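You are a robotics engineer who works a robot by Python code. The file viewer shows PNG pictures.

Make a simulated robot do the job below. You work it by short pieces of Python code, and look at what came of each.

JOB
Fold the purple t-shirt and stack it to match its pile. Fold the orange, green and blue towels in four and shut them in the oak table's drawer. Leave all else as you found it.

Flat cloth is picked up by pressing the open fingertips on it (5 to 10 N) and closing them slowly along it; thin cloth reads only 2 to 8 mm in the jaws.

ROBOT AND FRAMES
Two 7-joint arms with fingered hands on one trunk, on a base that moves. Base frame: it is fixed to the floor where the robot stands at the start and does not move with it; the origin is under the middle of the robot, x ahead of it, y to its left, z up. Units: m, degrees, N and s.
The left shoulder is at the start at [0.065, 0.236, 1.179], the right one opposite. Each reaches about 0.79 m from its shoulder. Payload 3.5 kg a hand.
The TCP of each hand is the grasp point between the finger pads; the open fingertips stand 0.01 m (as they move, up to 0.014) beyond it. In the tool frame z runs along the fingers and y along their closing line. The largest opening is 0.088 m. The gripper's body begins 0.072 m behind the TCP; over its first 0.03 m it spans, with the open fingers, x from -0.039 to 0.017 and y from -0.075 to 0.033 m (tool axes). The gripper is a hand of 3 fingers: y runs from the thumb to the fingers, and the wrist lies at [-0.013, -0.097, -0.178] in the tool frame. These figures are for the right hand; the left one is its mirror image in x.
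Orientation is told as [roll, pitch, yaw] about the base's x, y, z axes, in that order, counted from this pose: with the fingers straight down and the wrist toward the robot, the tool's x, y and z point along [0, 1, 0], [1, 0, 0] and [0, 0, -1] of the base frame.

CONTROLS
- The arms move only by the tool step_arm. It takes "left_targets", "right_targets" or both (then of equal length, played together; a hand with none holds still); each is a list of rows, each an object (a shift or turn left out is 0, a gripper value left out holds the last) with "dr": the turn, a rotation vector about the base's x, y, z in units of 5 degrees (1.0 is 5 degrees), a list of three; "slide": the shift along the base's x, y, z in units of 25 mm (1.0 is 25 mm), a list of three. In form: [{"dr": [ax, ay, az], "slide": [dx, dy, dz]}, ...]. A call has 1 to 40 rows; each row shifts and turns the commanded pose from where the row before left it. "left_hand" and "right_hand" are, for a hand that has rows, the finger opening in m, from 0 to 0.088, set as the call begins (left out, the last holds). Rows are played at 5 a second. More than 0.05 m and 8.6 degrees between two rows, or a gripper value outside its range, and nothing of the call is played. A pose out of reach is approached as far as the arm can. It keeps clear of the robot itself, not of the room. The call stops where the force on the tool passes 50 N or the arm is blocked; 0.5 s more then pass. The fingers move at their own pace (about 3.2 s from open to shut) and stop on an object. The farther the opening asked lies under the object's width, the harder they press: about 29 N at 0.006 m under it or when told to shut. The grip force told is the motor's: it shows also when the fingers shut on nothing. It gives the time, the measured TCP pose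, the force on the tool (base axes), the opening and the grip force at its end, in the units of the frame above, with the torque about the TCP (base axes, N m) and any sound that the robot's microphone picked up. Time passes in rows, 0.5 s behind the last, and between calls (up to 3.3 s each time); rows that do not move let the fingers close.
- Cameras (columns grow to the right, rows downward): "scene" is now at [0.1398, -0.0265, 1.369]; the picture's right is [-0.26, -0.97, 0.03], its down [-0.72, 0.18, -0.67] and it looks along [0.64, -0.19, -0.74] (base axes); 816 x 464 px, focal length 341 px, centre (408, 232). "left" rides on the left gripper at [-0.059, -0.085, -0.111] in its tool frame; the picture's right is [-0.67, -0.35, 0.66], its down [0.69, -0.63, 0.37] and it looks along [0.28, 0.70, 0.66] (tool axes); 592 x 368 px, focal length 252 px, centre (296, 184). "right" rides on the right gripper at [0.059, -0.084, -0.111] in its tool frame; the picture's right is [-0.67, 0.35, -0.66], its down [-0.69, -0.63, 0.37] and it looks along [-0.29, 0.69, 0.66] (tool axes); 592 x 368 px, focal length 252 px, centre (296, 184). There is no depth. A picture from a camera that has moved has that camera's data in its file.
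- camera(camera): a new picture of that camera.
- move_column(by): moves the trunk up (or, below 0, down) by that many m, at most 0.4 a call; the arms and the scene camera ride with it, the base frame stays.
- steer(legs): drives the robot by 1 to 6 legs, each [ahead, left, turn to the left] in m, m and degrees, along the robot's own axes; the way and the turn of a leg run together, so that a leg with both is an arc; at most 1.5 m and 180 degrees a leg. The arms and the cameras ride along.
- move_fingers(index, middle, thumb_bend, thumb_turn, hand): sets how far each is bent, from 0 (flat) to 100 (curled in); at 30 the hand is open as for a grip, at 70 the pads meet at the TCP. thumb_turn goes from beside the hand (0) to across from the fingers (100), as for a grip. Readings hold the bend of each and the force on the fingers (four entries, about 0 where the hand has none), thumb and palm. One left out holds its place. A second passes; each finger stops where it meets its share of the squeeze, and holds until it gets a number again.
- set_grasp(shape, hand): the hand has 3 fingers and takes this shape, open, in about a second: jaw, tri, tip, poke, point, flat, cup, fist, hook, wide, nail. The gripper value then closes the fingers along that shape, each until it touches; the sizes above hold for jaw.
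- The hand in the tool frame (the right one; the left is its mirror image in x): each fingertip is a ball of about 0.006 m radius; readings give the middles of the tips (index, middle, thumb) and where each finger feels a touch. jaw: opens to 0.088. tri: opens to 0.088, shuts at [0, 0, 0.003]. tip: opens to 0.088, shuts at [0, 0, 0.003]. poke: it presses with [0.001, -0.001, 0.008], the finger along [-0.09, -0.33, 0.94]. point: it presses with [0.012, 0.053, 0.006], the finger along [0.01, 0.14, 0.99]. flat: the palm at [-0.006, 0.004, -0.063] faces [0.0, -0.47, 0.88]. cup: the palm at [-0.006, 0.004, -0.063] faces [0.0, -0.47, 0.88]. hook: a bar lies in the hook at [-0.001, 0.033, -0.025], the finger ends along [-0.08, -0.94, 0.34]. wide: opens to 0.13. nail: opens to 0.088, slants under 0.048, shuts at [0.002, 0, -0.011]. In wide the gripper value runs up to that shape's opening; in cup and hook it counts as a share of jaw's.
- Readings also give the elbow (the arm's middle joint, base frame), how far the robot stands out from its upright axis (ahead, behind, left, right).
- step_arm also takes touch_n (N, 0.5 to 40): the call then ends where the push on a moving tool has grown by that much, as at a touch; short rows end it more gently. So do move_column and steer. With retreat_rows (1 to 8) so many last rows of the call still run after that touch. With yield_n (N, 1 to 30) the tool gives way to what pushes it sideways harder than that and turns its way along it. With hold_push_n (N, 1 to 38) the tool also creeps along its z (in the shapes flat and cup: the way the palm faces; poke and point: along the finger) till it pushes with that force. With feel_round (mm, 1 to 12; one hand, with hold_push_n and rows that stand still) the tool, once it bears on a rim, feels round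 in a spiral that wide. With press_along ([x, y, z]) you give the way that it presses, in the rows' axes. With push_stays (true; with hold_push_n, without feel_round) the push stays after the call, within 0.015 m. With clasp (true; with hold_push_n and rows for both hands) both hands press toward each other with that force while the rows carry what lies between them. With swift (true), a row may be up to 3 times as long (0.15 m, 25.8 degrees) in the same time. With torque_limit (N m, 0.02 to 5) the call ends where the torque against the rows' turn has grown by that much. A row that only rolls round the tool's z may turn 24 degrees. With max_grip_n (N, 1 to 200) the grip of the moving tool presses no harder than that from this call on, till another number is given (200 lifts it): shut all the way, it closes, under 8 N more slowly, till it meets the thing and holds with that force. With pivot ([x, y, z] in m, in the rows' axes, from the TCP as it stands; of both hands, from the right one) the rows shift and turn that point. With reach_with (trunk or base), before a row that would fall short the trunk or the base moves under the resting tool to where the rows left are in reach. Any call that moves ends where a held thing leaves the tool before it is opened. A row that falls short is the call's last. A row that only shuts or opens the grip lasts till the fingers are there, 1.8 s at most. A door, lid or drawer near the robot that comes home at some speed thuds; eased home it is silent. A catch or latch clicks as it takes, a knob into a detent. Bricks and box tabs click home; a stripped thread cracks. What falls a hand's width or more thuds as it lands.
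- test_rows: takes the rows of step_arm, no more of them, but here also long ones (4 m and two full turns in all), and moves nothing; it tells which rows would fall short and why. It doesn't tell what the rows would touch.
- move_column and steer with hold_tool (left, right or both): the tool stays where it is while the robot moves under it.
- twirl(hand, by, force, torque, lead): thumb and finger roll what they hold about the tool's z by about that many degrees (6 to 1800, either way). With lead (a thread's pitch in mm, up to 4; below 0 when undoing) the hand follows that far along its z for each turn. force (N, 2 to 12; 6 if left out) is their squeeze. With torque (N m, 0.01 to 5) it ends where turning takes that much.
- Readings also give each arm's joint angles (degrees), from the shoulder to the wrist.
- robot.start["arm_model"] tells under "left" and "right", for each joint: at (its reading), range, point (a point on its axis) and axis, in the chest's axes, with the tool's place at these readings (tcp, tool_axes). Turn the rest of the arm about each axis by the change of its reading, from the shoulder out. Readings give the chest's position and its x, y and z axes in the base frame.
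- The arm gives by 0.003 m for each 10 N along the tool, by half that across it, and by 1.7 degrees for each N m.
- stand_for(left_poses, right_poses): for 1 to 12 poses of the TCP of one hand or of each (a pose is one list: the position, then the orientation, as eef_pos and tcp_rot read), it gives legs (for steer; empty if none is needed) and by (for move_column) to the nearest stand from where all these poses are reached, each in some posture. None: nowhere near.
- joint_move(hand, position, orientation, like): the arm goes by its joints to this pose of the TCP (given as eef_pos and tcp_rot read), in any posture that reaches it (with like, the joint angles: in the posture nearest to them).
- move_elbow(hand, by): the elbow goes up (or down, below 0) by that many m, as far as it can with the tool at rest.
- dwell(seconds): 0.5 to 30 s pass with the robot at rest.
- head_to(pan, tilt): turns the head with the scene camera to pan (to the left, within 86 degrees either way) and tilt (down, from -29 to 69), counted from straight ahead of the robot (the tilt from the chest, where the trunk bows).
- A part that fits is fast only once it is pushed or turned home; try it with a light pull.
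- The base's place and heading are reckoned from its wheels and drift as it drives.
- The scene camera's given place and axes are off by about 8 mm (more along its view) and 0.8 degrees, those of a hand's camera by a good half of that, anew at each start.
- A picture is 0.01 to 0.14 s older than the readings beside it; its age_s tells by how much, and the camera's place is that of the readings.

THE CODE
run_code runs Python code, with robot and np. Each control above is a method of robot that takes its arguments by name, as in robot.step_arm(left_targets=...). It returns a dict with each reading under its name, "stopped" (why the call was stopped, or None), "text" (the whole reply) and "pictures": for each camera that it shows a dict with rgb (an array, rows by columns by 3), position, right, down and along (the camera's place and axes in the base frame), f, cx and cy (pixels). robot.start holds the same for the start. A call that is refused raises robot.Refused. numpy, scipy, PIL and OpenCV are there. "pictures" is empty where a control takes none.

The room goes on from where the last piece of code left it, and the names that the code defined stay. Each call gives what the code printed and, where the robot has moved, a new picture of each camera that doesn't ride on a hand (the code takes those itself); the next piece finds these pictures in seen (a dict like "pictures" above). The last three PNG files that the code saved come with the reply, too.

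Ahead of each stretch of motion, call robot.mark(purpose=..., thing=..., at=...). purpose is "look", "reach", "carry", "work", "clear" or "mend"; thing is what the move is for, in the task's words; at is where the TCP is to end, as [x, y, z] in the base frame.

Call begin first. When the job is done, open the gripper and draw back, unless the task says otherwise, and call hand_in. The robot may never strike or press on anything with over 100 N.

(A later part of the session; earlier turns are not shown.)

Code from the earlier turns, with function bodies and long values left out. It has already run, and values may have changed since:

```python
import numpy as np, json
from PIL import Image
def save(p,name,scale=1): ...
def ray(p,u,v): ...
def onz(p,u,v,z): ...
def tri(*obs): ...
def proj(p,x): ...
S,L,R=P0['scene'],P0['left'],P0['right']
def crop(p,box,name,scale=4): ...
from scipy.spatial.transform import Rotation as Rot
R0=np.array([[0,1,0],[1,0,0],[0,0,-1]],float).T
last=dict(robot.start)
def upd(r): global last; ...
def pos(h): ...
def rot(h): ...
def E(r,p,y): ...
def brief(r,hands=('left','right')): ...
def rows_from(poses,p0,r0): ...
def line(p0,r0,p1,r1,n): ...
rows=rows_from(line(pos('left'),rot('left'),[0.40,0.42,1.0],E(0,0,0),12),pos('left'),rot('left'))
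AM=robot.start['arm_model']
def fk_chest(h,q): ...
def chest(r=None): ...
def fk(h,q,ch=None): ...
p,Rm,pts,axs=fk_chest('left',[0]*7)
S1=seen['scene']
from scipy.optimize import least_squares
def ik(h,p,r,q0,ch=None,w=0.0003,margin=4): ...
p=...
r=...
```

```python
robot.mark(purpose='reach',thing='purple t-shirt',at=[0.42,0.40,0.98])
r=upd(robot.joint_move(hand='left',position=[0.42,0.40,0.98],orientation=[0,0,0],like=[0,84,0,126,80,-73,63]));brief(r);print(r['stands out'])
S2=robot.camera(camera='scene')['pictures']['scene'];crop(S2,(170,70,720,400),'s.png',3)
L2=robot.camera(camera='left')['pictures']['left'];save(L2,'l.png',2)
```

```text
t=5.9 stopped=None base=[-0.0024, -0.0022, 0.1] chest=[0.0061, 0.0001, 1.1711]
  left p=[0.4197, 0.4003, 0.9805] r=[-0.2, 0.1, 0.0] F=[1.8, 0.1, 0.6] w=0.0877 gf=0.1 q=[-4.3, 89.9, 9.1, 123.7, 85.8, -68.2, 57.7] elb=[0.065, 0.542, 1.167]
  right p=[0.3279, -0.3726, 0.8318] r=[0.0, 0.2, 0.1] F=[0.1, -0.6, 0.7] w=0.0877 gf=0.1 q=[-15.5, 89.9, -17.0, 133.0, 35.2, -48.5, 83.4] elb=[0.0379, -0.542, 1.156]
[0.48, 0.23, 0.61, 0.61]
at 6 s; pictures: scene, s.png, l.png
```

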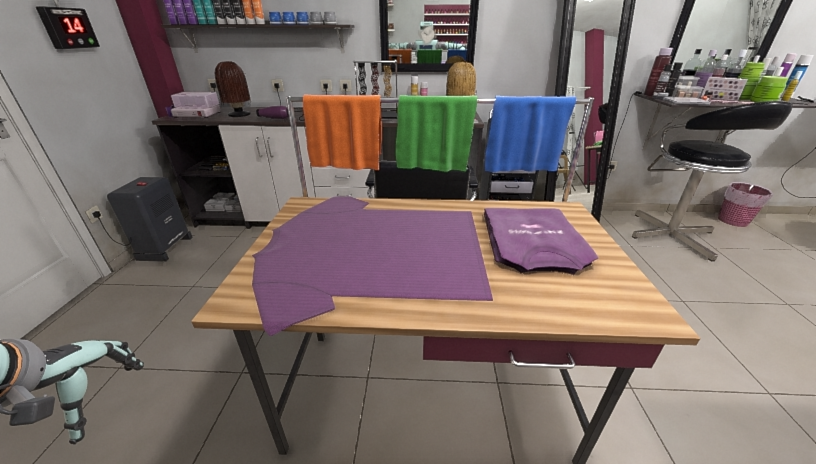

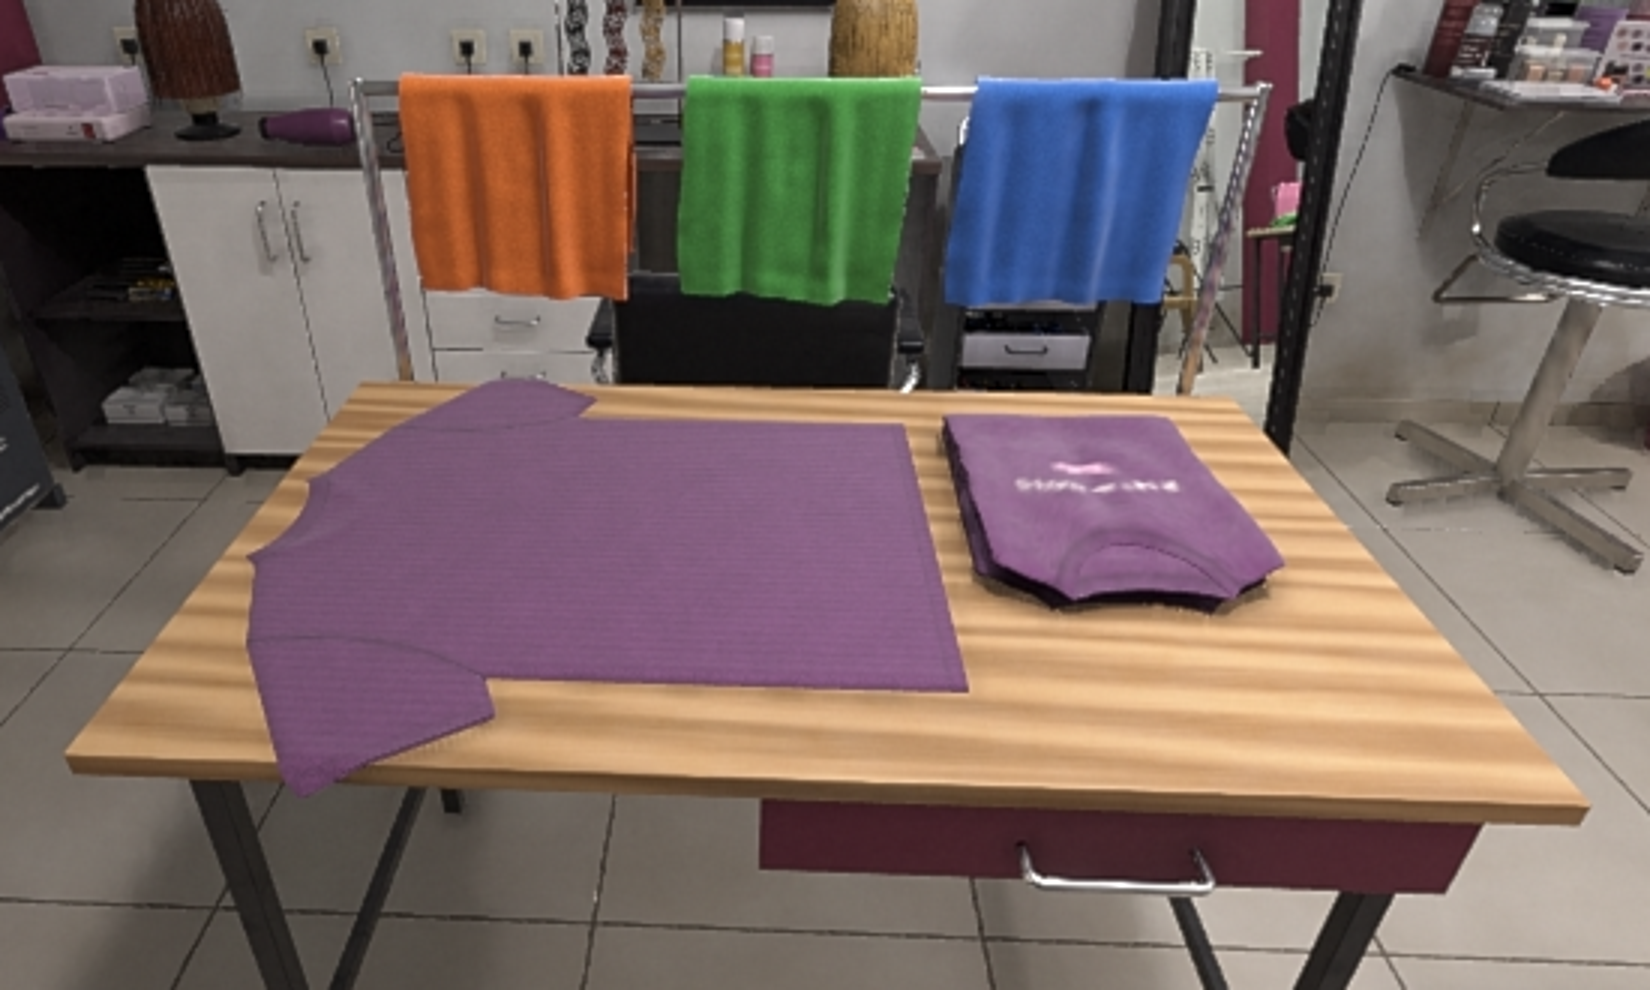

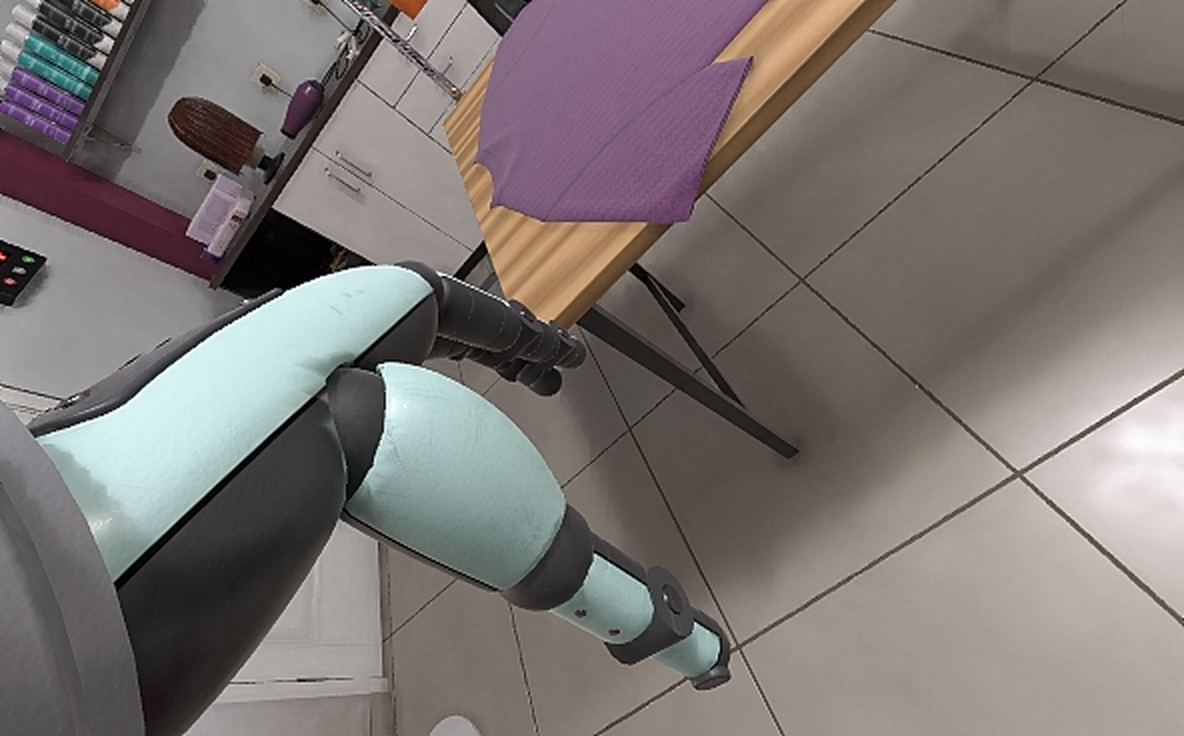

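```python
import cv2
def topview(p,z,xr=(0.6,1.5),yr=(-0.8,0.65),res=0.001,name='top.png',grid=True,marks=()):
    xs=np.arange(xr[1],xr[0],-res);ys=np.arange(yr[1],yr[0],-res)
    X,Y=np.meshgrid(xs,ys,indexing='ij')
    D=np.stack([X,Y,np.full_like(X,z)],-1)-p['position']
    zz=D@p['along'];u=p['cx']+p['f']*(D@p['right'])/zz;v=p['cy']+p['f']*(D@p['down'])/zz
    u[zz<=0]=-10
    im=cv2.remap(np.asarray(p['rgb']).astype(np.uint8),(u-0.5).astype(np.float32),(v-0.5).astype(np.float32),cv2.INTER_CUBIC)
    raw=im.copy()
    if grid:
        ov=im.copy()
        st=0.1 if (xr[1]-xr[0])>0.55 else 0.05
        for x in np.arange(np.ceil(xr[0]/st)*st,xr[1],st):
            i=int(round((xr[1]-x)/res));cv2.line(ov,(0,i),(im.shape[1],i),(255,255,255),1);cv2.putText(im,'%.2f'%x,(2,i-2),0,0.5,(0,255,255),1);cv2.putText(ov,'%.2f'%x,(2,i-2),0,0.5,(0,255,255),1)
        for y in np.arange(np.ceil(yr[0]/st)*st,yr[1],st):
            j=int(round((yr[1]-y)/res));cv2.line(ov,(j,0),(j,im.shape[0]),(255,255,255),1);cv2.putText(im,'%.2f'%y,(j+2,14),0,0.5,(0,255,255),1);cv2.putText(ov,'%.2f'%y,(j+2,14),0,0.5,(0,255,255),1)
        im=cv2.addWeighted(im,0.65,ov,0.35,0)
    for m in marks:
        cv2.circle(im,(int((yr[1]-m[1])/res),int((xr[1]-m[0])/res)),4,(255,0,0),-1)
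    if name: Image.fromarray(im).save(name)
    return raw
def c2(u,v): return 170+u/3,70+v/3
print('sleeve inner',tri((S2,*c2(495,716)),(L2,376.5,28.5),(L,322.5,231)))
print('armpit',tri((S2,*c2(487,679)),(L2,357,31.5),(L,309,220.5)))
print('neck near',tri((S2,*c2(246,556)),(L2,245.5,104)))
print('neck far',tri((S2,*c2(309,482)),(L2,237.5,81.5)))
print('table far-left',tri((S2,*c2(360,382)),(L2,221.5,62.5)))
print('hem near',tri((S2,*c2(968,691)),(L,469.7,80)))
print('hem far',tri((S2,*c2(905,425)),(L,346.5,20)))
print('foot',tri((S2,285,454),(L2,397,228)), onz(S2,285,454,0), onz(L2,397,228,0))
topview(S2,0.80)
```

```text
sleeve inner (array([0.7733, 0.1825, 0.8052]), [0.0079, 0.0042, 0.005])
armpit (array([0.8198, 0.1987, 0.8038]), [0.0083, 0.0048, 0.0058])
neck near (array([1.0391, 0.488 , 0.7879]), [0.0005, 0.0005])
neck far (array([1.1901, 0.4738, 0.79  ]), [0.0018, 0.0018])
table far-left (array([1.4691, 0.4966, 0.7886]), [0.0016, 0.0016])
hem near (array([ 0.7838, -0.2044,  0.827 ]), [0.0042, 0.0042])
hem far (array([ 1.3353, -0.2491,  0.7838]), [0.0038, 0.0038])
foot (array([ 0.8789,  0.5014, -0.0939]), [0.011, 0.011]) [0.84456134 0.46901512 0.        ] [0.82503632 0.49032347 0.        ]
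at 6 s; pictures: top.png
```

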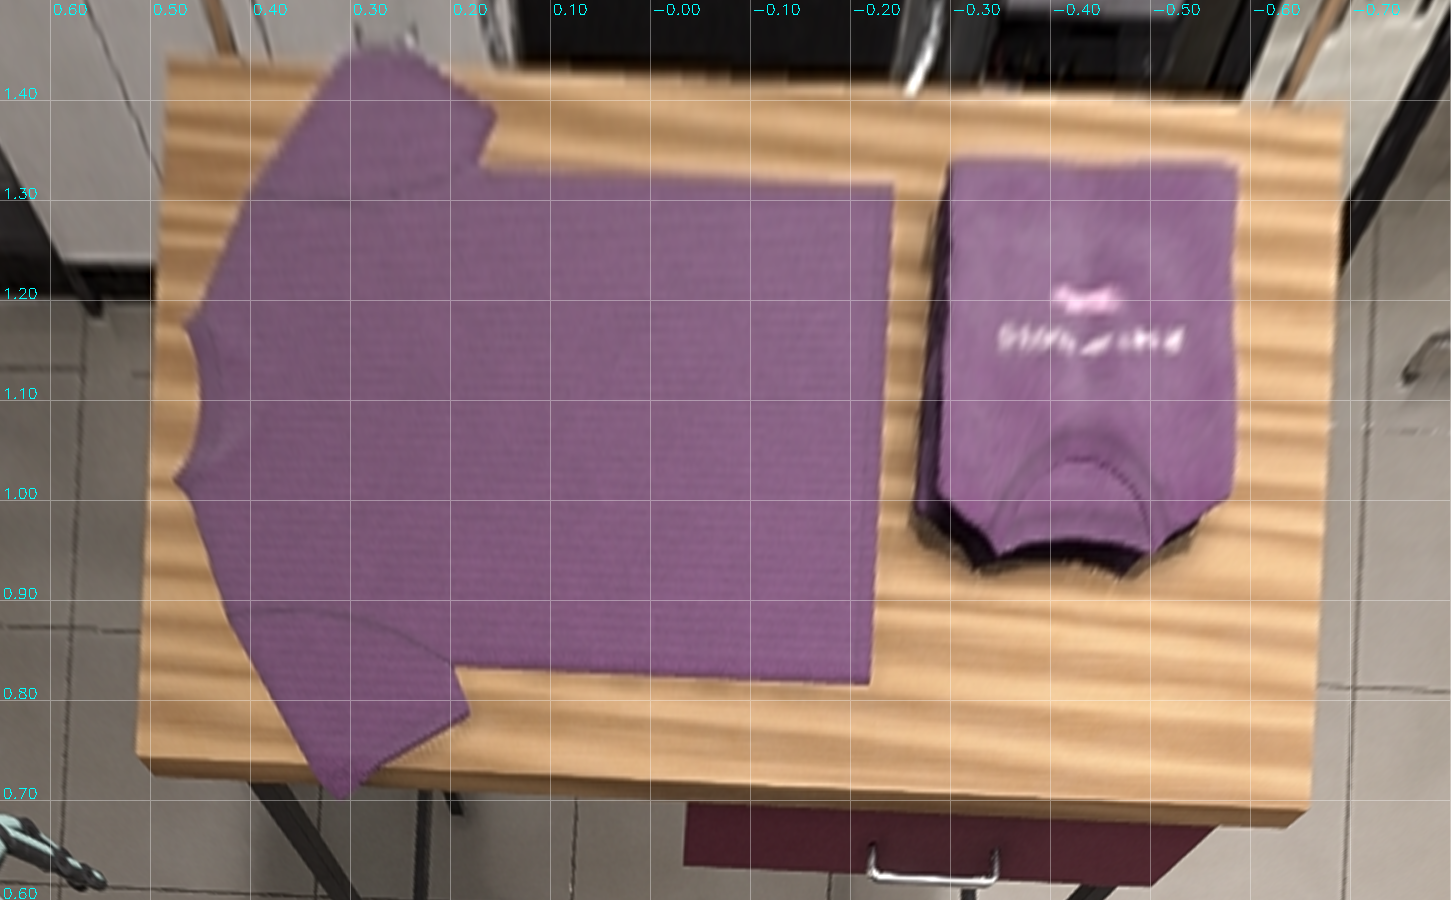

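```python
def test1(h,p,r,n=6):
    rows=rows_from(line(pos(h),rot(h),p,r,n),pos(h),rot(h))
    return robot.test_rows(**{h+'_targets':rows})['text'].split('\n')[0]
for x in (0.62,0.66,0.70,0.73,0.76,0.8,0.85,0.9):
    print(x,test1('right',[x,-0.236,0.81],E(0,0,0)))
for x in (0.72,0.76,0.8,0.85,0.9):
    print('p-30',x,test1('right',[x,-0.236,0.81],E(0,-30,0)))
for x in (0.72,0.76,0.8,0.85,0.9):
    print('p-60',x,test1('right',[x,-0.236,1.0],E(0,-70,0)))
print(onz(S,452,463,0.2),onz(S,452,463,0.5),onz(S,452,463,0.8))
```

```text
0.62 every row is in reach
0.66 every row is in reach
0.7 every row is in reach
0.73 right hand would fall short: row 6 (row 6: the arm is stretched; short by 0.009 m and 0.0 degrees; the last pose is in reach with the trunk moved by -0.1 m; with reach_with the robot looks for a place from which the rows are in reach)
0.76 right hand would fall short: row 6 (row 6: the arm is stretched; short by 0.04 m and 0.0 degrees; the last pose is in reach with the trunk moved by -0.15 m; with reach_with the robot looks for a place from which the rows are in reach)
0.8 right hand would fall short: row 6 (row 6: the arm is stretched; short by 0.082 m and 0.0 degrees; the last pose is in reach with the trunk moved by -0.2 m; with reach_with the robot looks for a place from which the rows are in reach)
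0.85 right hand would fall short: row 5, 6 (row 5: the arm is stretched; short by 0.043 m and 0.0 degrees; no clear posture reaches the last pose from here; it does with the base 0.1 m ahead and 0.0 to the left and the trunk moved by -0.15; with reach_with the robot looks for a place from which the rows are in reach)
0.9 right hand would fall short: row 5, 6 (row 5: the arm is stretched; short by 0.086 m and 0.0 degrees; no clear posture reaches the last pose from here; it does with the base 0.2 m ahead and 0.0 to the left and the trunk moved by -0.15; with reach_with the robot looks for a place from which the rows are in reach)
p-30 0.72 every row is in reach
p-30 0.76 every row is in reach
p-30 0.8 right hand would fall short: row 6 (row 6: the arm is stretched; short by 0.035 m and 2.0 degrees; the last pose is in reach with the trunk moved by -0.1 m; with reach_with the robot looks for a place from which the rows are in reach)
p-30 0.85 right hand would fall short: row 6 (row 6: the arm is stretched; short by 0.089 m and 5.0 degrees; the last pose is in reach with the trunk moved by -0.2 m; with reach_with the robot looks for a place from which the rows are in reach)
p-30 0.9 right hand would fall short: row 5, 6 (row 5: the arm is stretched; short by 0.044 m and 2.0 degrees; the last pose is in reach with the trunk moved by -0.2 m; with reach_with the robot looks for a place from which the rows are in reach)
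p-60 0.72 every row is in reach
p-60 0.76 every row is in reach
p-60 0.8 every row is in reach
p-60 0.85 right hand would fall short: row 6 (row 6: the arm is stretched; short by 0.031 m and 4.0 degrees; the last pose is in reach with the trunk moved by -0.15 m; with reach_with the robot looks for a place from which the rows are in reach)
p-60 0.9 right hand would fall short: row 6 (row 6: the arm is stretched; short by 0.084 m and 10.0 degrees; the last pose is in reach with the trunk moved by -0.2 m; with reach_with the robot looks for a place from which the rows are in reach)
[ 0.2517831  -0.22249548  0.2       ] [ 0.22304492 -0.17219724  0.5       ] [ 0.19430674 -0.121899    0.8       ]
at 6 s; pictures: scene
```

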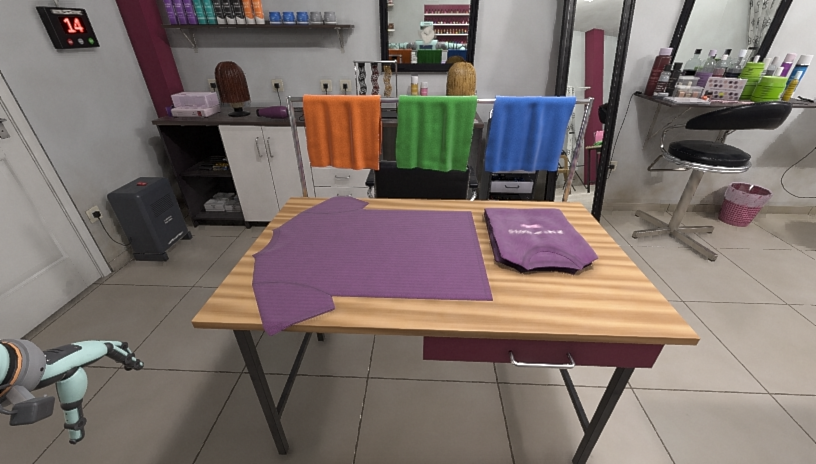

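```python
def probe(h,way,r):
    poses=[];p0,r0=pos(h),rot(h)
    for p,n in way:
        poses+=line(p0,r0,p,r,n);p0,r0=np.array(p),r
    t=robot.test_rows(**{h+'_targets':rows_from(poses,pos(h),rot(h))})['text'].split('\n')[0]
    import re
    m=re.search(r'\(row (\d+): ([^;]*); short by ([\d.]+)',t)
    return (poses[int(m.group(1))-1][0].round(3),m.group(2),m.group(3)) if m else t
for z in (0.68,0.74,0.80,0.86,0.92,1.0):
    print(z,probe('right',[([0.30,-0.05,z],8),([0.0,-0.05,z],30)],E(0,0,90)))
robot.mark(purpose='look',thing='oak table')
r=upd(robot.head_to(pan=0,tilt=66))
S3=r['pictures']['scene'];print({k:v for k,v in S3.items() if k!='rgb'})
```

```text
0.68 (array([ 0.17, -0.05,  0.68]), "the arm would meet the robot's body", '0.009')
0.74 (array([ 0.16, -0.05,  0.74]), "the arm would meet the robot's body", '0.008')
0.8 (array([ 0.11, -0.05,  0.8 ]), "the arm would meet the robot's body", '0.013')
0.86 (array([ 0.21, -0.05,  0.86]), 'joint 4 at its end (1 is at the shoulder)', '0.008')
0.92 (array([ 0.24, -0.05,  0.92]), 'joint 4 at its end (1 is at the shoulder)', '0.009')
1.0 (array([ 0.317, -0.252,  0.895]), 'joint 4 at its end (1 is at the shoulder)', '0.008')
Traceback (most recent call last):
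  File "code9", line 14, in <module>
    S3=r['pictures']['scene'];print({k:v for k,v in S3.items() if k!='rgb'})
       ~~~~~~~~~~~~~^^^^^^^^^
KeyError: 'scene'
at 7 s; pictures: scene
```

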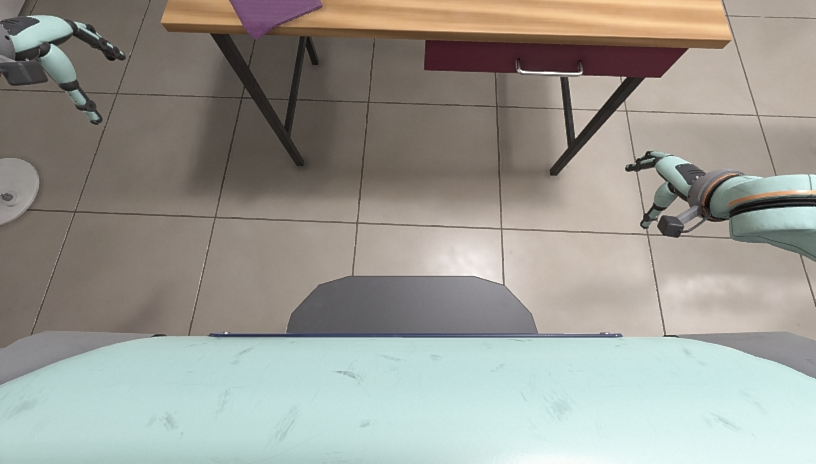

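```python
S3=seen['scene'];print({k:v for k,v in S3.items() if k!='rgb'})
for z in (0.1,0.2,0.3,0.4):
    print(z,[onz(S3,u,v,z).round(3)[:2].tolist() for u,v in [(412,276),(352,276),(473,276),(318,286),(287,333),(537,333)]])
print('base edge',tri((S3,473,276),(S,432,463)),tri((S3,503,286),(S,472,464)))
for z in (1.25,1.2,1.1): print('chest',z,onz(S3,412,334,z))
print('legs',onz(S3,300,165,0),onz(S3,554,175,0),onz(S3,315,65,0))
print('leg foot',tri((S3,300,165),(S2,285,454),(L2,397,228)))
print('near-left corner',tri((S3,162,22),(S2,192,321.5),(S,75,249)))
print('near-right corner',tri((S3,731,39),(S2,699.5,339),(S,579,184)))
print('handle',tri((S3,520,72),(S2,513,364.5),(S,430,231),(R,274,48)),tri((S3,579,73),(S2,573,366),(S,481,224.5),(R,324,109)))
print('drawer bl',tri((S3,424,69),(S2,423,359.5),(S,348,244),(L,439.5,198)))
```

```text
{'position': array([0.1101, 0.    , 1.3389]), 'right': array([-1.7e-03, -1.0e+00,  3.0e-04]), 'down': array([-0.954 ,  0.0015, -0.2998]), 'along': array([ 2.998e-01, -7.000e-04, -9.540e-01]), 'f': 341.2, 'cx': 408.0, 'cy': 232.0, 'age_s': 0.048}
0.1 [[0.331, -0.015], [0.331, 0.204], [0.33, -0.238], [0.295, 0.326], [0.131, 0.421], [0.13, -0.45]]
0.2 [[0.313, -0.014], [0.313, 0.188], [0.313, -0.219], [0.28, 0.299], [0.13, 0.387], [0.128, -0.413]]
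0.3 [[0.295, -0.013], [0.295, 0.171], [0.295, -0.2], [0.265, 0.273], [0.128, 0.353], [0.127, -0.377]]
0.4 [[0.277, -0.012], [0.278, 0.155], [0.277, -0.181], [0.25, 0.247], [0.126, 0.319], [0.125, -0.341]]
base edge (array([ 0.1902, -0.0845,  0.8945]), [0.0015, 0.0015]) (array([ 0.1832, -0.139 ,  0.842 ]), [0.0008, 0.0008])
chest 1.25 [ 1.11342552e-01 -1.02007389e-03  1.25000000e+00]
chest 1.2 [ 0.1120414  -0.00159379  1.2       ]
chest 1.1 [ 0.1134391  -0.00274123  1.1       ]
legs [0.83946203 0.47191545 0.        ] [ 7.89255549e-01 -6.35315154e-01 -2.22044605e-16] [1.38241985 0.44964706 0.        ]
leg foot (array([ 0.8724,  0.4968, -0.0729]), [0.006, 0.0084, 0.014])
near-left corner (array([0.8206, 0.5764, 0.7247]), [0.0017, 0.0014, 0.0022])
near-right corner (array([ 0.7088, -0.6794,  0.7774]), [0.0012, 0.0008, 0.0018])
handle (array([ 0.6904, -0.2527,  0.7106]), [0.0036, 0.0023, 0.003, 0.0029]) (array([ 0.6845, -0.3905,  0.7115]), [0.0027, 0.0025, 0.0033, 0.0016])
drawer bl (array([ 0.7142, -0.0376,  0.6947]), [0.003, 0.0045, 0.0047, 0.0064])
at 7 s; pictures: none, as the robot has not moved
```

```python
crop(S,(400,440,520,464),'c1.png',10)
import re
def probe2(h,way):
    poses=[];p0,r0=pos(h),rot(h)
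    for p,r,n in way:
        poses+=line(p0,r0,p,r,n);p0,r0=np.array(p),r
    t=robot.test_rows(**{h+'_targets':rows_from(poses,pos(h),rot(h))})['text'].split('\n')[0]
    m=re.search(r'\(row (\d+): ([^;]*); short by ([\d.]+)',t)
    return (int(m.group(1)),poses[int(m.group(1))-1][0].round(3),m.group(2),m.group(3)) if m else t
for z in (0.55,0.6,0.65,0.70,0.74,0.78,0.82,0.86,0.90,0.95,1.0,1.05):
    rr=E(35,0,0)*E(0,0,110)
    print(z,probe2('right',[([0.33,-0.15,z],E(0,0,70),4),([0.30,0.02,z],rr,4),([0.0,0.02,z],rr,30)]))
```

```text
0.55 (8, array([0.3 , 0.02, 0.55]), 'the arm is stretched', '0.018')
0.6 (19, array([0.19, 0.02, 0.6 ]), "the arm would meet the robot's body", '0.008')
0.65 (19, array([0.19, 0.02, 0.65]), "the arm would meet the robot's body", '0.008')
0.7 (20, array([0.18, 0.02, 0.7 ]), "the arm would meet the robot's body", '0.009')
0.74 (23, array([0.15, 0.02, 0.74]), "the arm would meet the robot's body", '0.004')
0.78 (26, array([0.12, 0.02, 0.78]), "the arm would meet the robot's body", '0.01')
0.82 (33, array([0.05, 0.02, 0.82]), "the arm would meet the robot's body", '0.008')
0.86 (33, array([0.05, 0.02, 0.86]), "the arm would meet the robot's body", '0.011')
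0.9 (25, array([0.13, 0.02, 0.9 ]), 'joint 4 at its end (1 is at the shoulder)', '0.007')
0.95 (20, array([0.18, 0.02, 0.95]), 'joint 4 at its end (1 is at the shoulder)', '0.008')
1.0 (17, array([0.21, 0.02, 1.  ]), 'joint 4 at its end (1 is at the shoulder)', '0.005')
1.05 (3, array([ 0.329, -0.206,  0.995]), 'joint 4 at its end (1 is at the shoulder)', '0.079')
at 7 s; pictures: scene, c1.png
```

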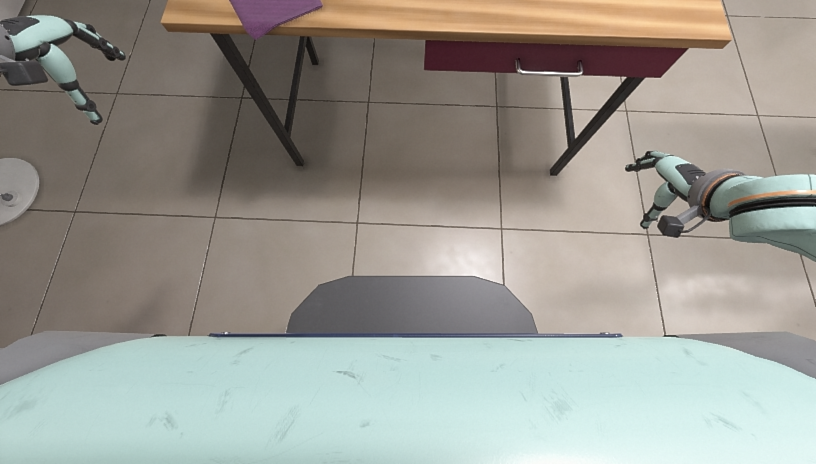

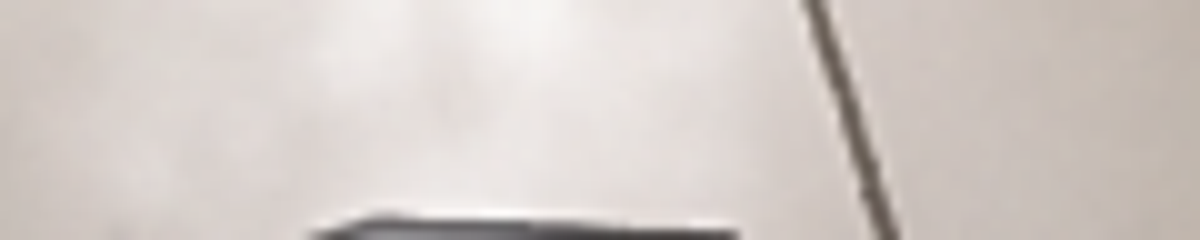

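```python
robot.mark(purpose='reach',thing='purple t-shirt')
r=upd(robot.move_column(by=-0.18));brief(r);print(r['chest axes'],r['stands out'],r['trunk travel left (down, up)'],r['head pan, tilt'])
S4=robot.camera(camera='scene')['pictures']['scene'];print({k:v for k,v in S4.items() if k!='rgb'})
```

```text
t=10.4 stopped=None base=[-0.0024, -0.0022, 0.1] chest=[0.0876, -0.0, 0.9687]
  left p=[0.4189, 0.4002, 0.8016] r=[-0.1, 0.0, 0.0] F=[-0.5, -0.2, -1.9] w=0.0877 gf=0.0 q=[-26.3, 77.9, 54.1, 137.0, 94.2, -77.9, 56.8] elb=[0.064, 0.537, 0.943]
  right p=[0.3268, -0.3726, 0.6525] r=[-0.3, -0.1, 0.0] F=[-0.6, 0.3, 0.1] w=0.0877 gf=0.0 q=[-65.0, 91.2, 34.2, 144.4, 13.5, -43.0, 100.9] elb=[0.078, -0.533, 1.027]
[[0.9231, 0.0001, -0.3846], [-0.0001, 1.0, 0.0], [0.3846, 0.0, 0.9231]] [0.48, 0.25, 0.6, 0.6] [-0.067, 0.387] [-0.1, 65.9]
{'position': array([ 2.3370e-01, -1.0000e-04,  1.1014e+00]), 'right': array([-1.5e-03, -1.0e+00,  7.0e-04]), 'down': array([-0.9997,  0.0015, -0.0256]), 'along': array([ 2.560e-02, -7.000e-04, -9.997e-01]), 'f': 341.2, 'cx': 408.0, 'cy': 232.0, 'age_s': 0.036}
at 10 s; pictures: scene
```

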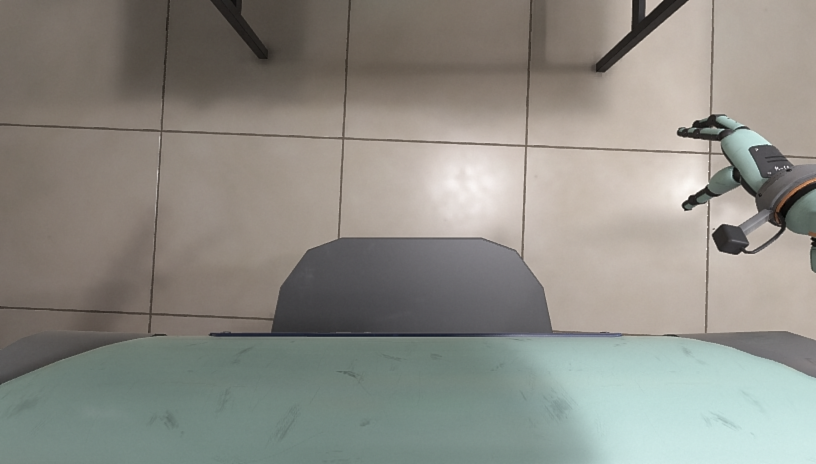

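```python
def smooth_path(p0,r0,way,vmax=0.035,wmax=6.0,n=None,ease=True):
    """way: list of (p,r); Catmull-like smooth path sampled at near constant speed"""
    from scipy.interpolate import PchipInterpolator
    P=np.array([p0]+[w[0] for w in way],float);Rs=[r0]+[w[1] for w in way]
    RV=np.array([(x*r0.inv()).as_rotvec(degrees=True) for x in Rs])
    seg=[max(np.linalg.norm(P[i+1]-P[i])/vmax,(Rs[i+1]*Rs[i].inv()).magnitude()*57.3/wmax,1e-3) for i in range(len(way))]
    T=np.r_[0,np.cumsum(seg)]
    if n is None: n=int(np.ceil(T[-1]*1.15))+1
    s=np.linspace(0,1,n+1)[1:]
    if ease: s=0.65*s+0.35*(3*s**2-2*s**3)
    fp=PchipInterpolator(T,P);fr=PchipInterpolator(T,RV)
    return [(fp(t),Rot.from_rotvec(fr(t),degrees=True)*r0) for t in s*T[-1]]
def plan(left=None,right=None,vmax=0.035,wmax=6.0,n=None):
    d={k:v for k,v in (('left',left),('right',right)) if v is not None}
    if n is None: n=max(len(smooth_path(pos(h),rot(h),w,vmax,wmax)) for h,w in d.items())
    return {h+'_targets':rows_from(smooth_path(pos(h),rot(h),w,vmax,wmax,n),pos(h),rot(h)) for h,w in d.items()}
def check(a):
    t=robot.test_rows(**{k:v for k,v in a.items() if k.endswith('targets')})['text']
    ok='fall short' not in t
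    if not ok: print(t)
    return ok
def go(left=None,right=None,vmax=0.035,wmax=6.0,n=None,force=False,**kw):
    a=plan(left,right,vmax,wmax,n)
    if not check(a) and not force: raise RuntimeError('not in reach')
    r=upd(robot.step_arm(**a,**kw));brief(r);return r
a=plan(left=[([0.52,0.30,0.90],E(0,0,0))],right=[([0.52,-0.29,0.90],E(0,0,0))])
print(check(a))
```

```text
right hand would fall short: row 1, 2, 3, 4 (row 1: joint 1, 4 at its end (1 is at the shoulder); short by 0.011 m and 0.0 degrees; another posture of the arm reaches the last pose; with reach_with the robot looks for a place from which the rows are in reach)
left fingertips at the last pose, as now bent (base frame): [[0.57, 0.295, 0.897], [0.571, 0.309, 0.896], [0.471, 0.3, 0.898]]
right fingertips at the last pose, as now bent (base frame): [[0.569, -0.285, 0.898], [0.57, -0.299, 0.897], [0.47, -0.29, 0.899]]
False
at 10 s; pictures: scene
```

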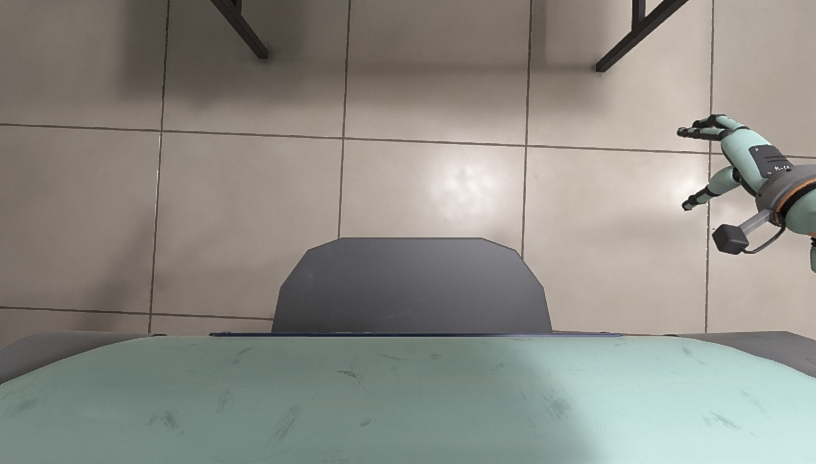

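```python
robot.mark(purpose='reach',thing='purple t-shirt',at=[0.53,-0.29,0.89])
r=go(left=[([0.53,0.25,0.89],E(0,0,0))],right=[([0.47,-0.35,0.70],E(0,0,0)),([0.53,-0.29,0.89],E(0,0,0))],left_hand=0.05,right_hand=0.05)
print(r['right_fingertips'],r['left_fingertips'],r['stands out'])
for z in (0.40,0.45,0.5,0.55,0.6,0.65,0.70,0.74,0.78):
    rr=E(35,0,0)*E(0,0,110)
    print(z,probe2('right',[([0.45,-0.15,z],E(0,0,70),4),([0.33,0.02,z],rr,4),([0.03,0.02,z],rr,30)]))
```

```text
t=14.1 stopped=None base=[-0.0024, -0.0022, 0.1] chest=[0.0896, -0.0002, 0.9686]
  left p=[0.5312, 0.2488, 0.8883] r=[0.0, -0.1, 0.0] F=[-1.0, 0.5, 0.2] w=0.0496 gf=0.0 q=[-17.5, 126.5, 52.7, 122.8, 103.4, -69.5, 84.7] elb=[0.238, 0.472, 1.111]
  right p=[0.5305, -0.2902, 0.8898] r=[0.2, 0.3, 0.1] F=[-0.4, -1.1, -1.5] w=0.0485 gf=0.1 q=[-18.9, 118.9, 54.0, 121.2, 104.9, -71.7, 76.5] elb=[0.217, -0.495, 1.086]
[[0.0047, 0.0311, 0.0021], [-0.0091, 0.0307, 0.0037], [0.0005, -0.0308, 0.0029]] [[-0.0047, 0.03, 0.0031], [0.0092, 0.0306, 0.0026], [0.0001, -0.031, 0.0037]] [0.59, 0.24, 0.55, 0.57]
0.4 (3, array([ 0.47 , -0.185,  0.522]), 'joint 1, 2 at its end (1 is at the shoulder)', '0.08')
0.45 (3, array([ 0.47 , -0.185,  0.56 ]), 'joint 1, 2 at its end (1 is at the shoulder)', '0.044')
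0.5 (3, array([ 0.47 , -0.185,  0.597]), 'joint 1, 2 at its end (1 is at the shoulder)', '0.009')
0.55 (4, array([ 0.45, -0.15,  0.55]), 'joint 1, 2 at its end (1 is at the shoulder)', '0.068')
0.6 (4, array([ 0.45, -0.15,  0.6 ]), 'joint 1, 2 at its end (1 is at the shoulder)', '0.024')
0.65 (6, array([ 0.39 , -0.065,  0.65 ]), 'joint 1, 2 at its end (1 is at the shoulder)', '0.054')
0.7 (6, array([ 0.39 , -0.065,  0.7  ]), 'joint 1 at its end (1 is at the shoulder)', '0.013')
0.74 (7, array([ 0.36 , -0.022,  0.74 ]), 'joint 1, 5 at its end (1 is at the shoulder)', '0.026')
0.78 (8, array([0.33, 0.02, 0.78]), 'joint 1, 5 at its end (1 is at the shoulder)', '0.05')
at 14 s; pictures: scene
```

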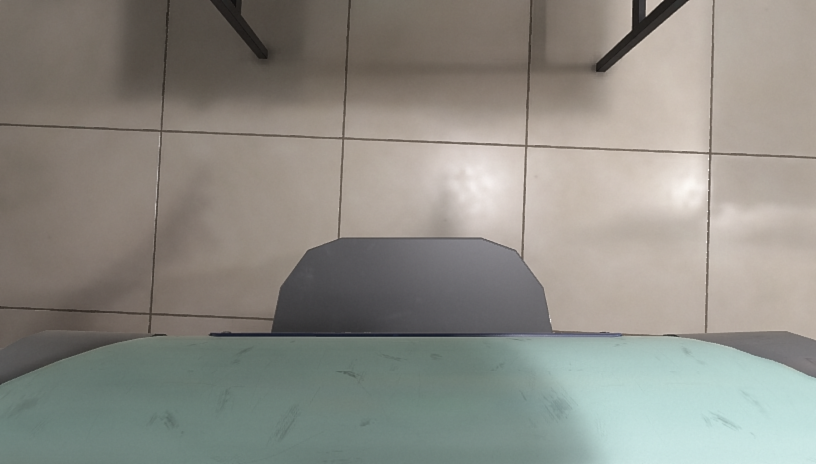

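```python
def lastpose(h,p,r):
    rows=rows_from([(p,r)],pos(h),rot(h))
    t=robot.test_rows(**{h+'_targets':rows})['text'].split('\n')[0]
    if 'every row' in t or 'another posture' in t: return '.'
    if 'trunk moved by' in t and 'no clear' not in t: return 't'
    return 'X'
import time
t0=time.time()
xs=np.arange(0.10,0.33,0.03)
print('     ',' '.join('%.2f'%x for x in xs))
for z in (0.78,0.74,0.70,0.66,0.62,0.58,0.54,0.50):
    print('%.2f '%z,'    '.join(lastpose('right',[x,-0.04,z],E(35,0,0)*E(0,0,100)) for x in xs))
print(time.time()-t0)
```

```text
0.10 0.13 0.16 0.19 0.22 0.25 0.28 0.31
0.78  X    t    t    t    t    t    t    .
0.74  X    t    t    t    t    t    .    .
0.70  X    t    t    t    t    t    .    .
0.66  X    X    X    t    .    .    .    .
0.62  X    X    X    t    .    .    .    .
0.58  X    X    X    t    .    .    .    .
0.54  X    X    X    t    .    .    .    .
0.50  X    X    X    t    .    .    .    .
34.50160622596741
at 14 s; pictures: scene
```

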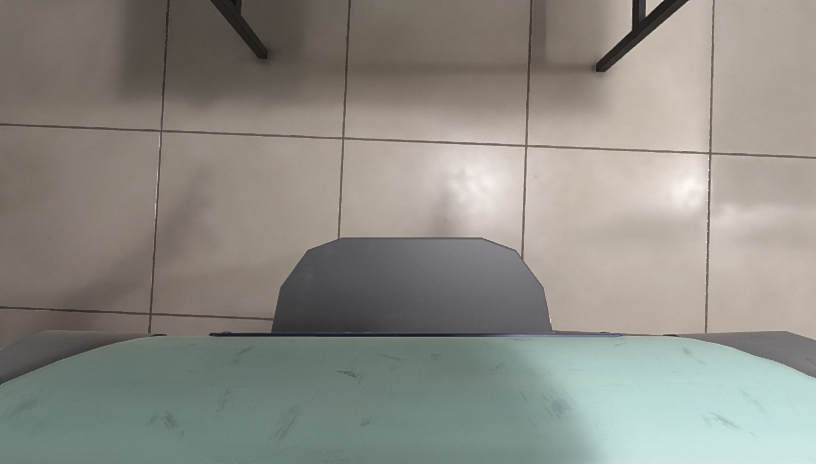

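```python
def tips_world(r,h):
    Rm=Rot.from_euler('xyz',r[h+'_tcp_rot'],degrees=True).as_matrix()@R0
    return np.array(r[h+'_fingertips'])@Rm.T+np.array(r[h+'_eef_pos'])
print('S right tips',[proj(S,t).round(1) for t in tips_world(robot.start,'right')])
print('S3 right tips',[proj(S3,t).round(1) for t in tips_world(robot.start,'right')])
print('tile',onz(S,460,372,0),onz(S3,502,230,0),onz(S4,526,145,0))
print('tile',onz(S,305,406,0),onz(S3,358,223,0),onz(S4,343,138,0))
crop(S,(520,260,640,380),'c1.png',8)
a=np.vstack([np.asarray(S3['rgb'])[220:345,260:570],np.asarray(S4['rgb'])[220:345,260:570]]).astype(np.uint8)
Image.fromarray(a).resize((310*5,250*5),Image.BICUBIC).save('c2.png')
```

```text
S right tips [array([547.1, 302.1]), array([553.5, 300.7]), array([581.6, 353.1])]
S3 right tips [array([629.6, 169.9]), array([637.4, 170.1]), array([645.5, 226.4])]
tile [ 0.5467119  -0.39002316  0.        ] [ 0.5388749  -0.38839438  0.        ] [ 0.5442735  -0.38491898  0.        ]
tile [0.57448896 0.20719745 0.        ] [0.57031716 0.20632802 0.        ] [0.56796651 0.21001197 0.        ]
at 14 s; pictures: c1.png, c2.png
```

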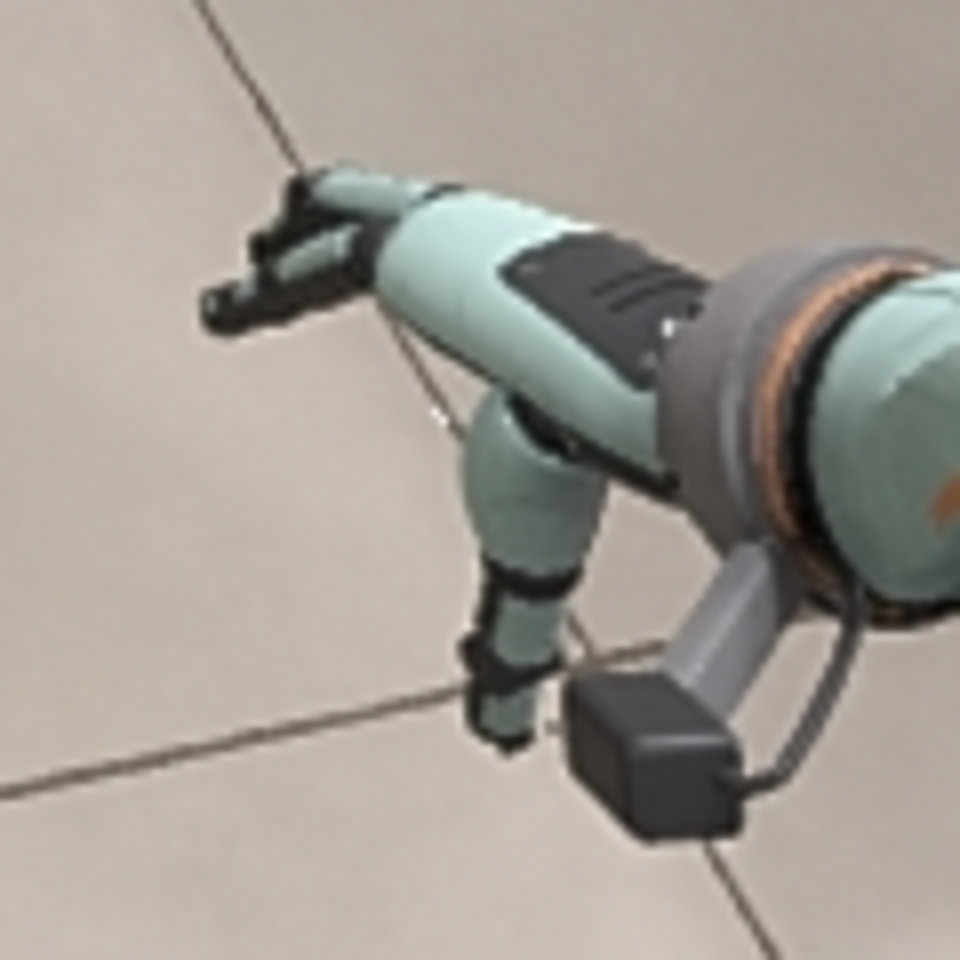

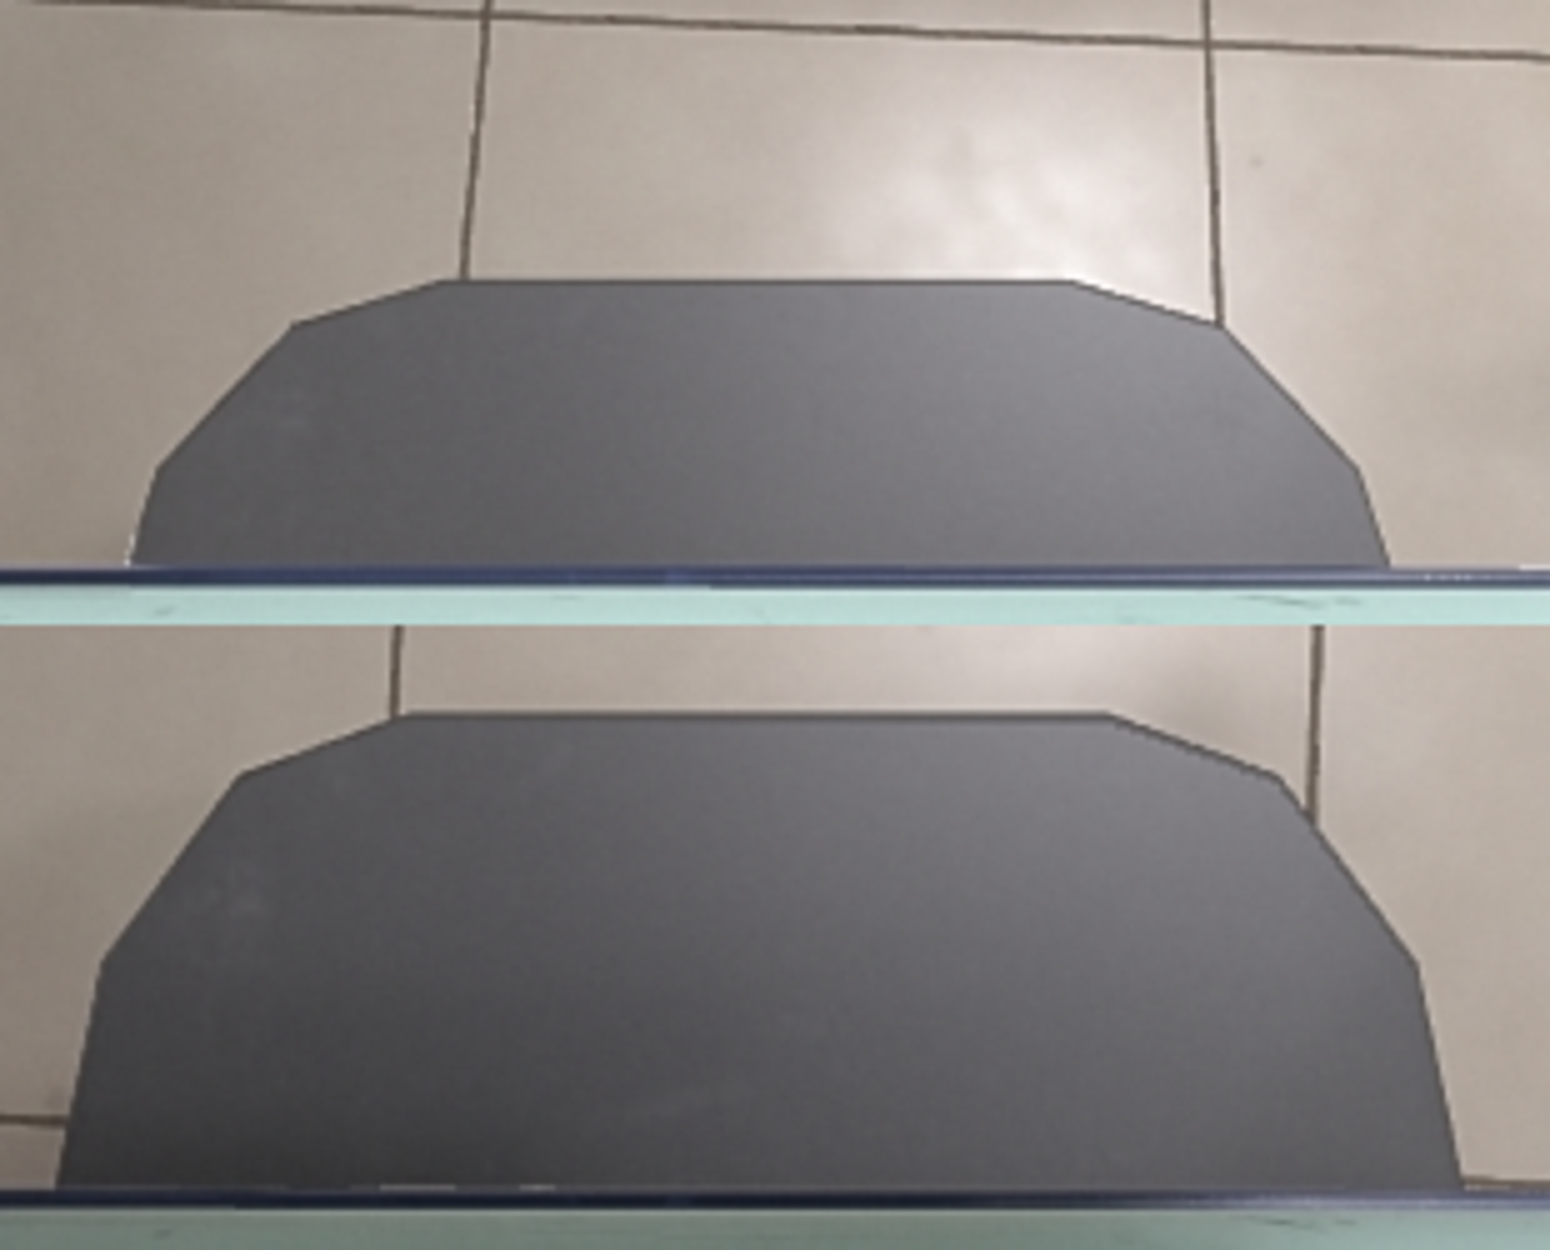

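```python
robot.mark(purpose='reach',thing='purple t-shirt',at=[0.79,-0.24,0.89])
r=upd(robot.steer(legs=[[0.275,0.07,-2.6]]));brief(r)
S5a=robot.camera(camera='scene')['pictures']['scene']
r=upd(robot.head_to(pan=0,tilt=38))
S5=robot.camera(camera='scene')['pictures']['scene'];print({k:v for k,v in S5.items() if k!='rgb'})
save(S5a,'a.png',1)
L5=robot.camera(camera='left')['pictures']['left'];save(L5,'l.png',2)
R5=robot.camera(camera='right')['pictures']['right'];save(R5,'r.png',2)
```

```text
t=16.7 stopped=None base=[0.2714, 0.0622, -2.5] chest=[0.3615, 0.0556, 0.9687]
  left p=[0.8142, 0.2837, 0.8886] r=[0.0, -0.1, -2.7] F=[-2.7, 0.0, 0.5] w=0.0496 gf=0.1 q=[-17.4, 126.4, 52.6, 122.8, 103.4, -69.5, 84.7] elb=[0.532, 0.52, 1.11]
  right p=[0.7879, -0.2552, 0.8903] r=[0.2, 0.2, -2.6] F=[1.5, -0.4, -0.3] w=0.0485 gf=0.1 q=[-18.9, 118.8, 54.1, 121.3, 104.9, -71.8, 76.4] elb=[0.465, -0.445, 1.086]
{'position': array([0.5515, 0.0464, 1.1253]), 'right': array([-4.900e-02, -9.988e-01,  5.000e-04]), 'down': array([-0.8719,  0.0425, -0.4879]), 'along': array([ 0.4873, -0.0243, -0.8729]), 'f': 341.2, 'cx': 408.0, 'cy': 232.0, 'age_s': 0.023}
at 18 s; pictures: scene, a.png, l.png, r.png
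```

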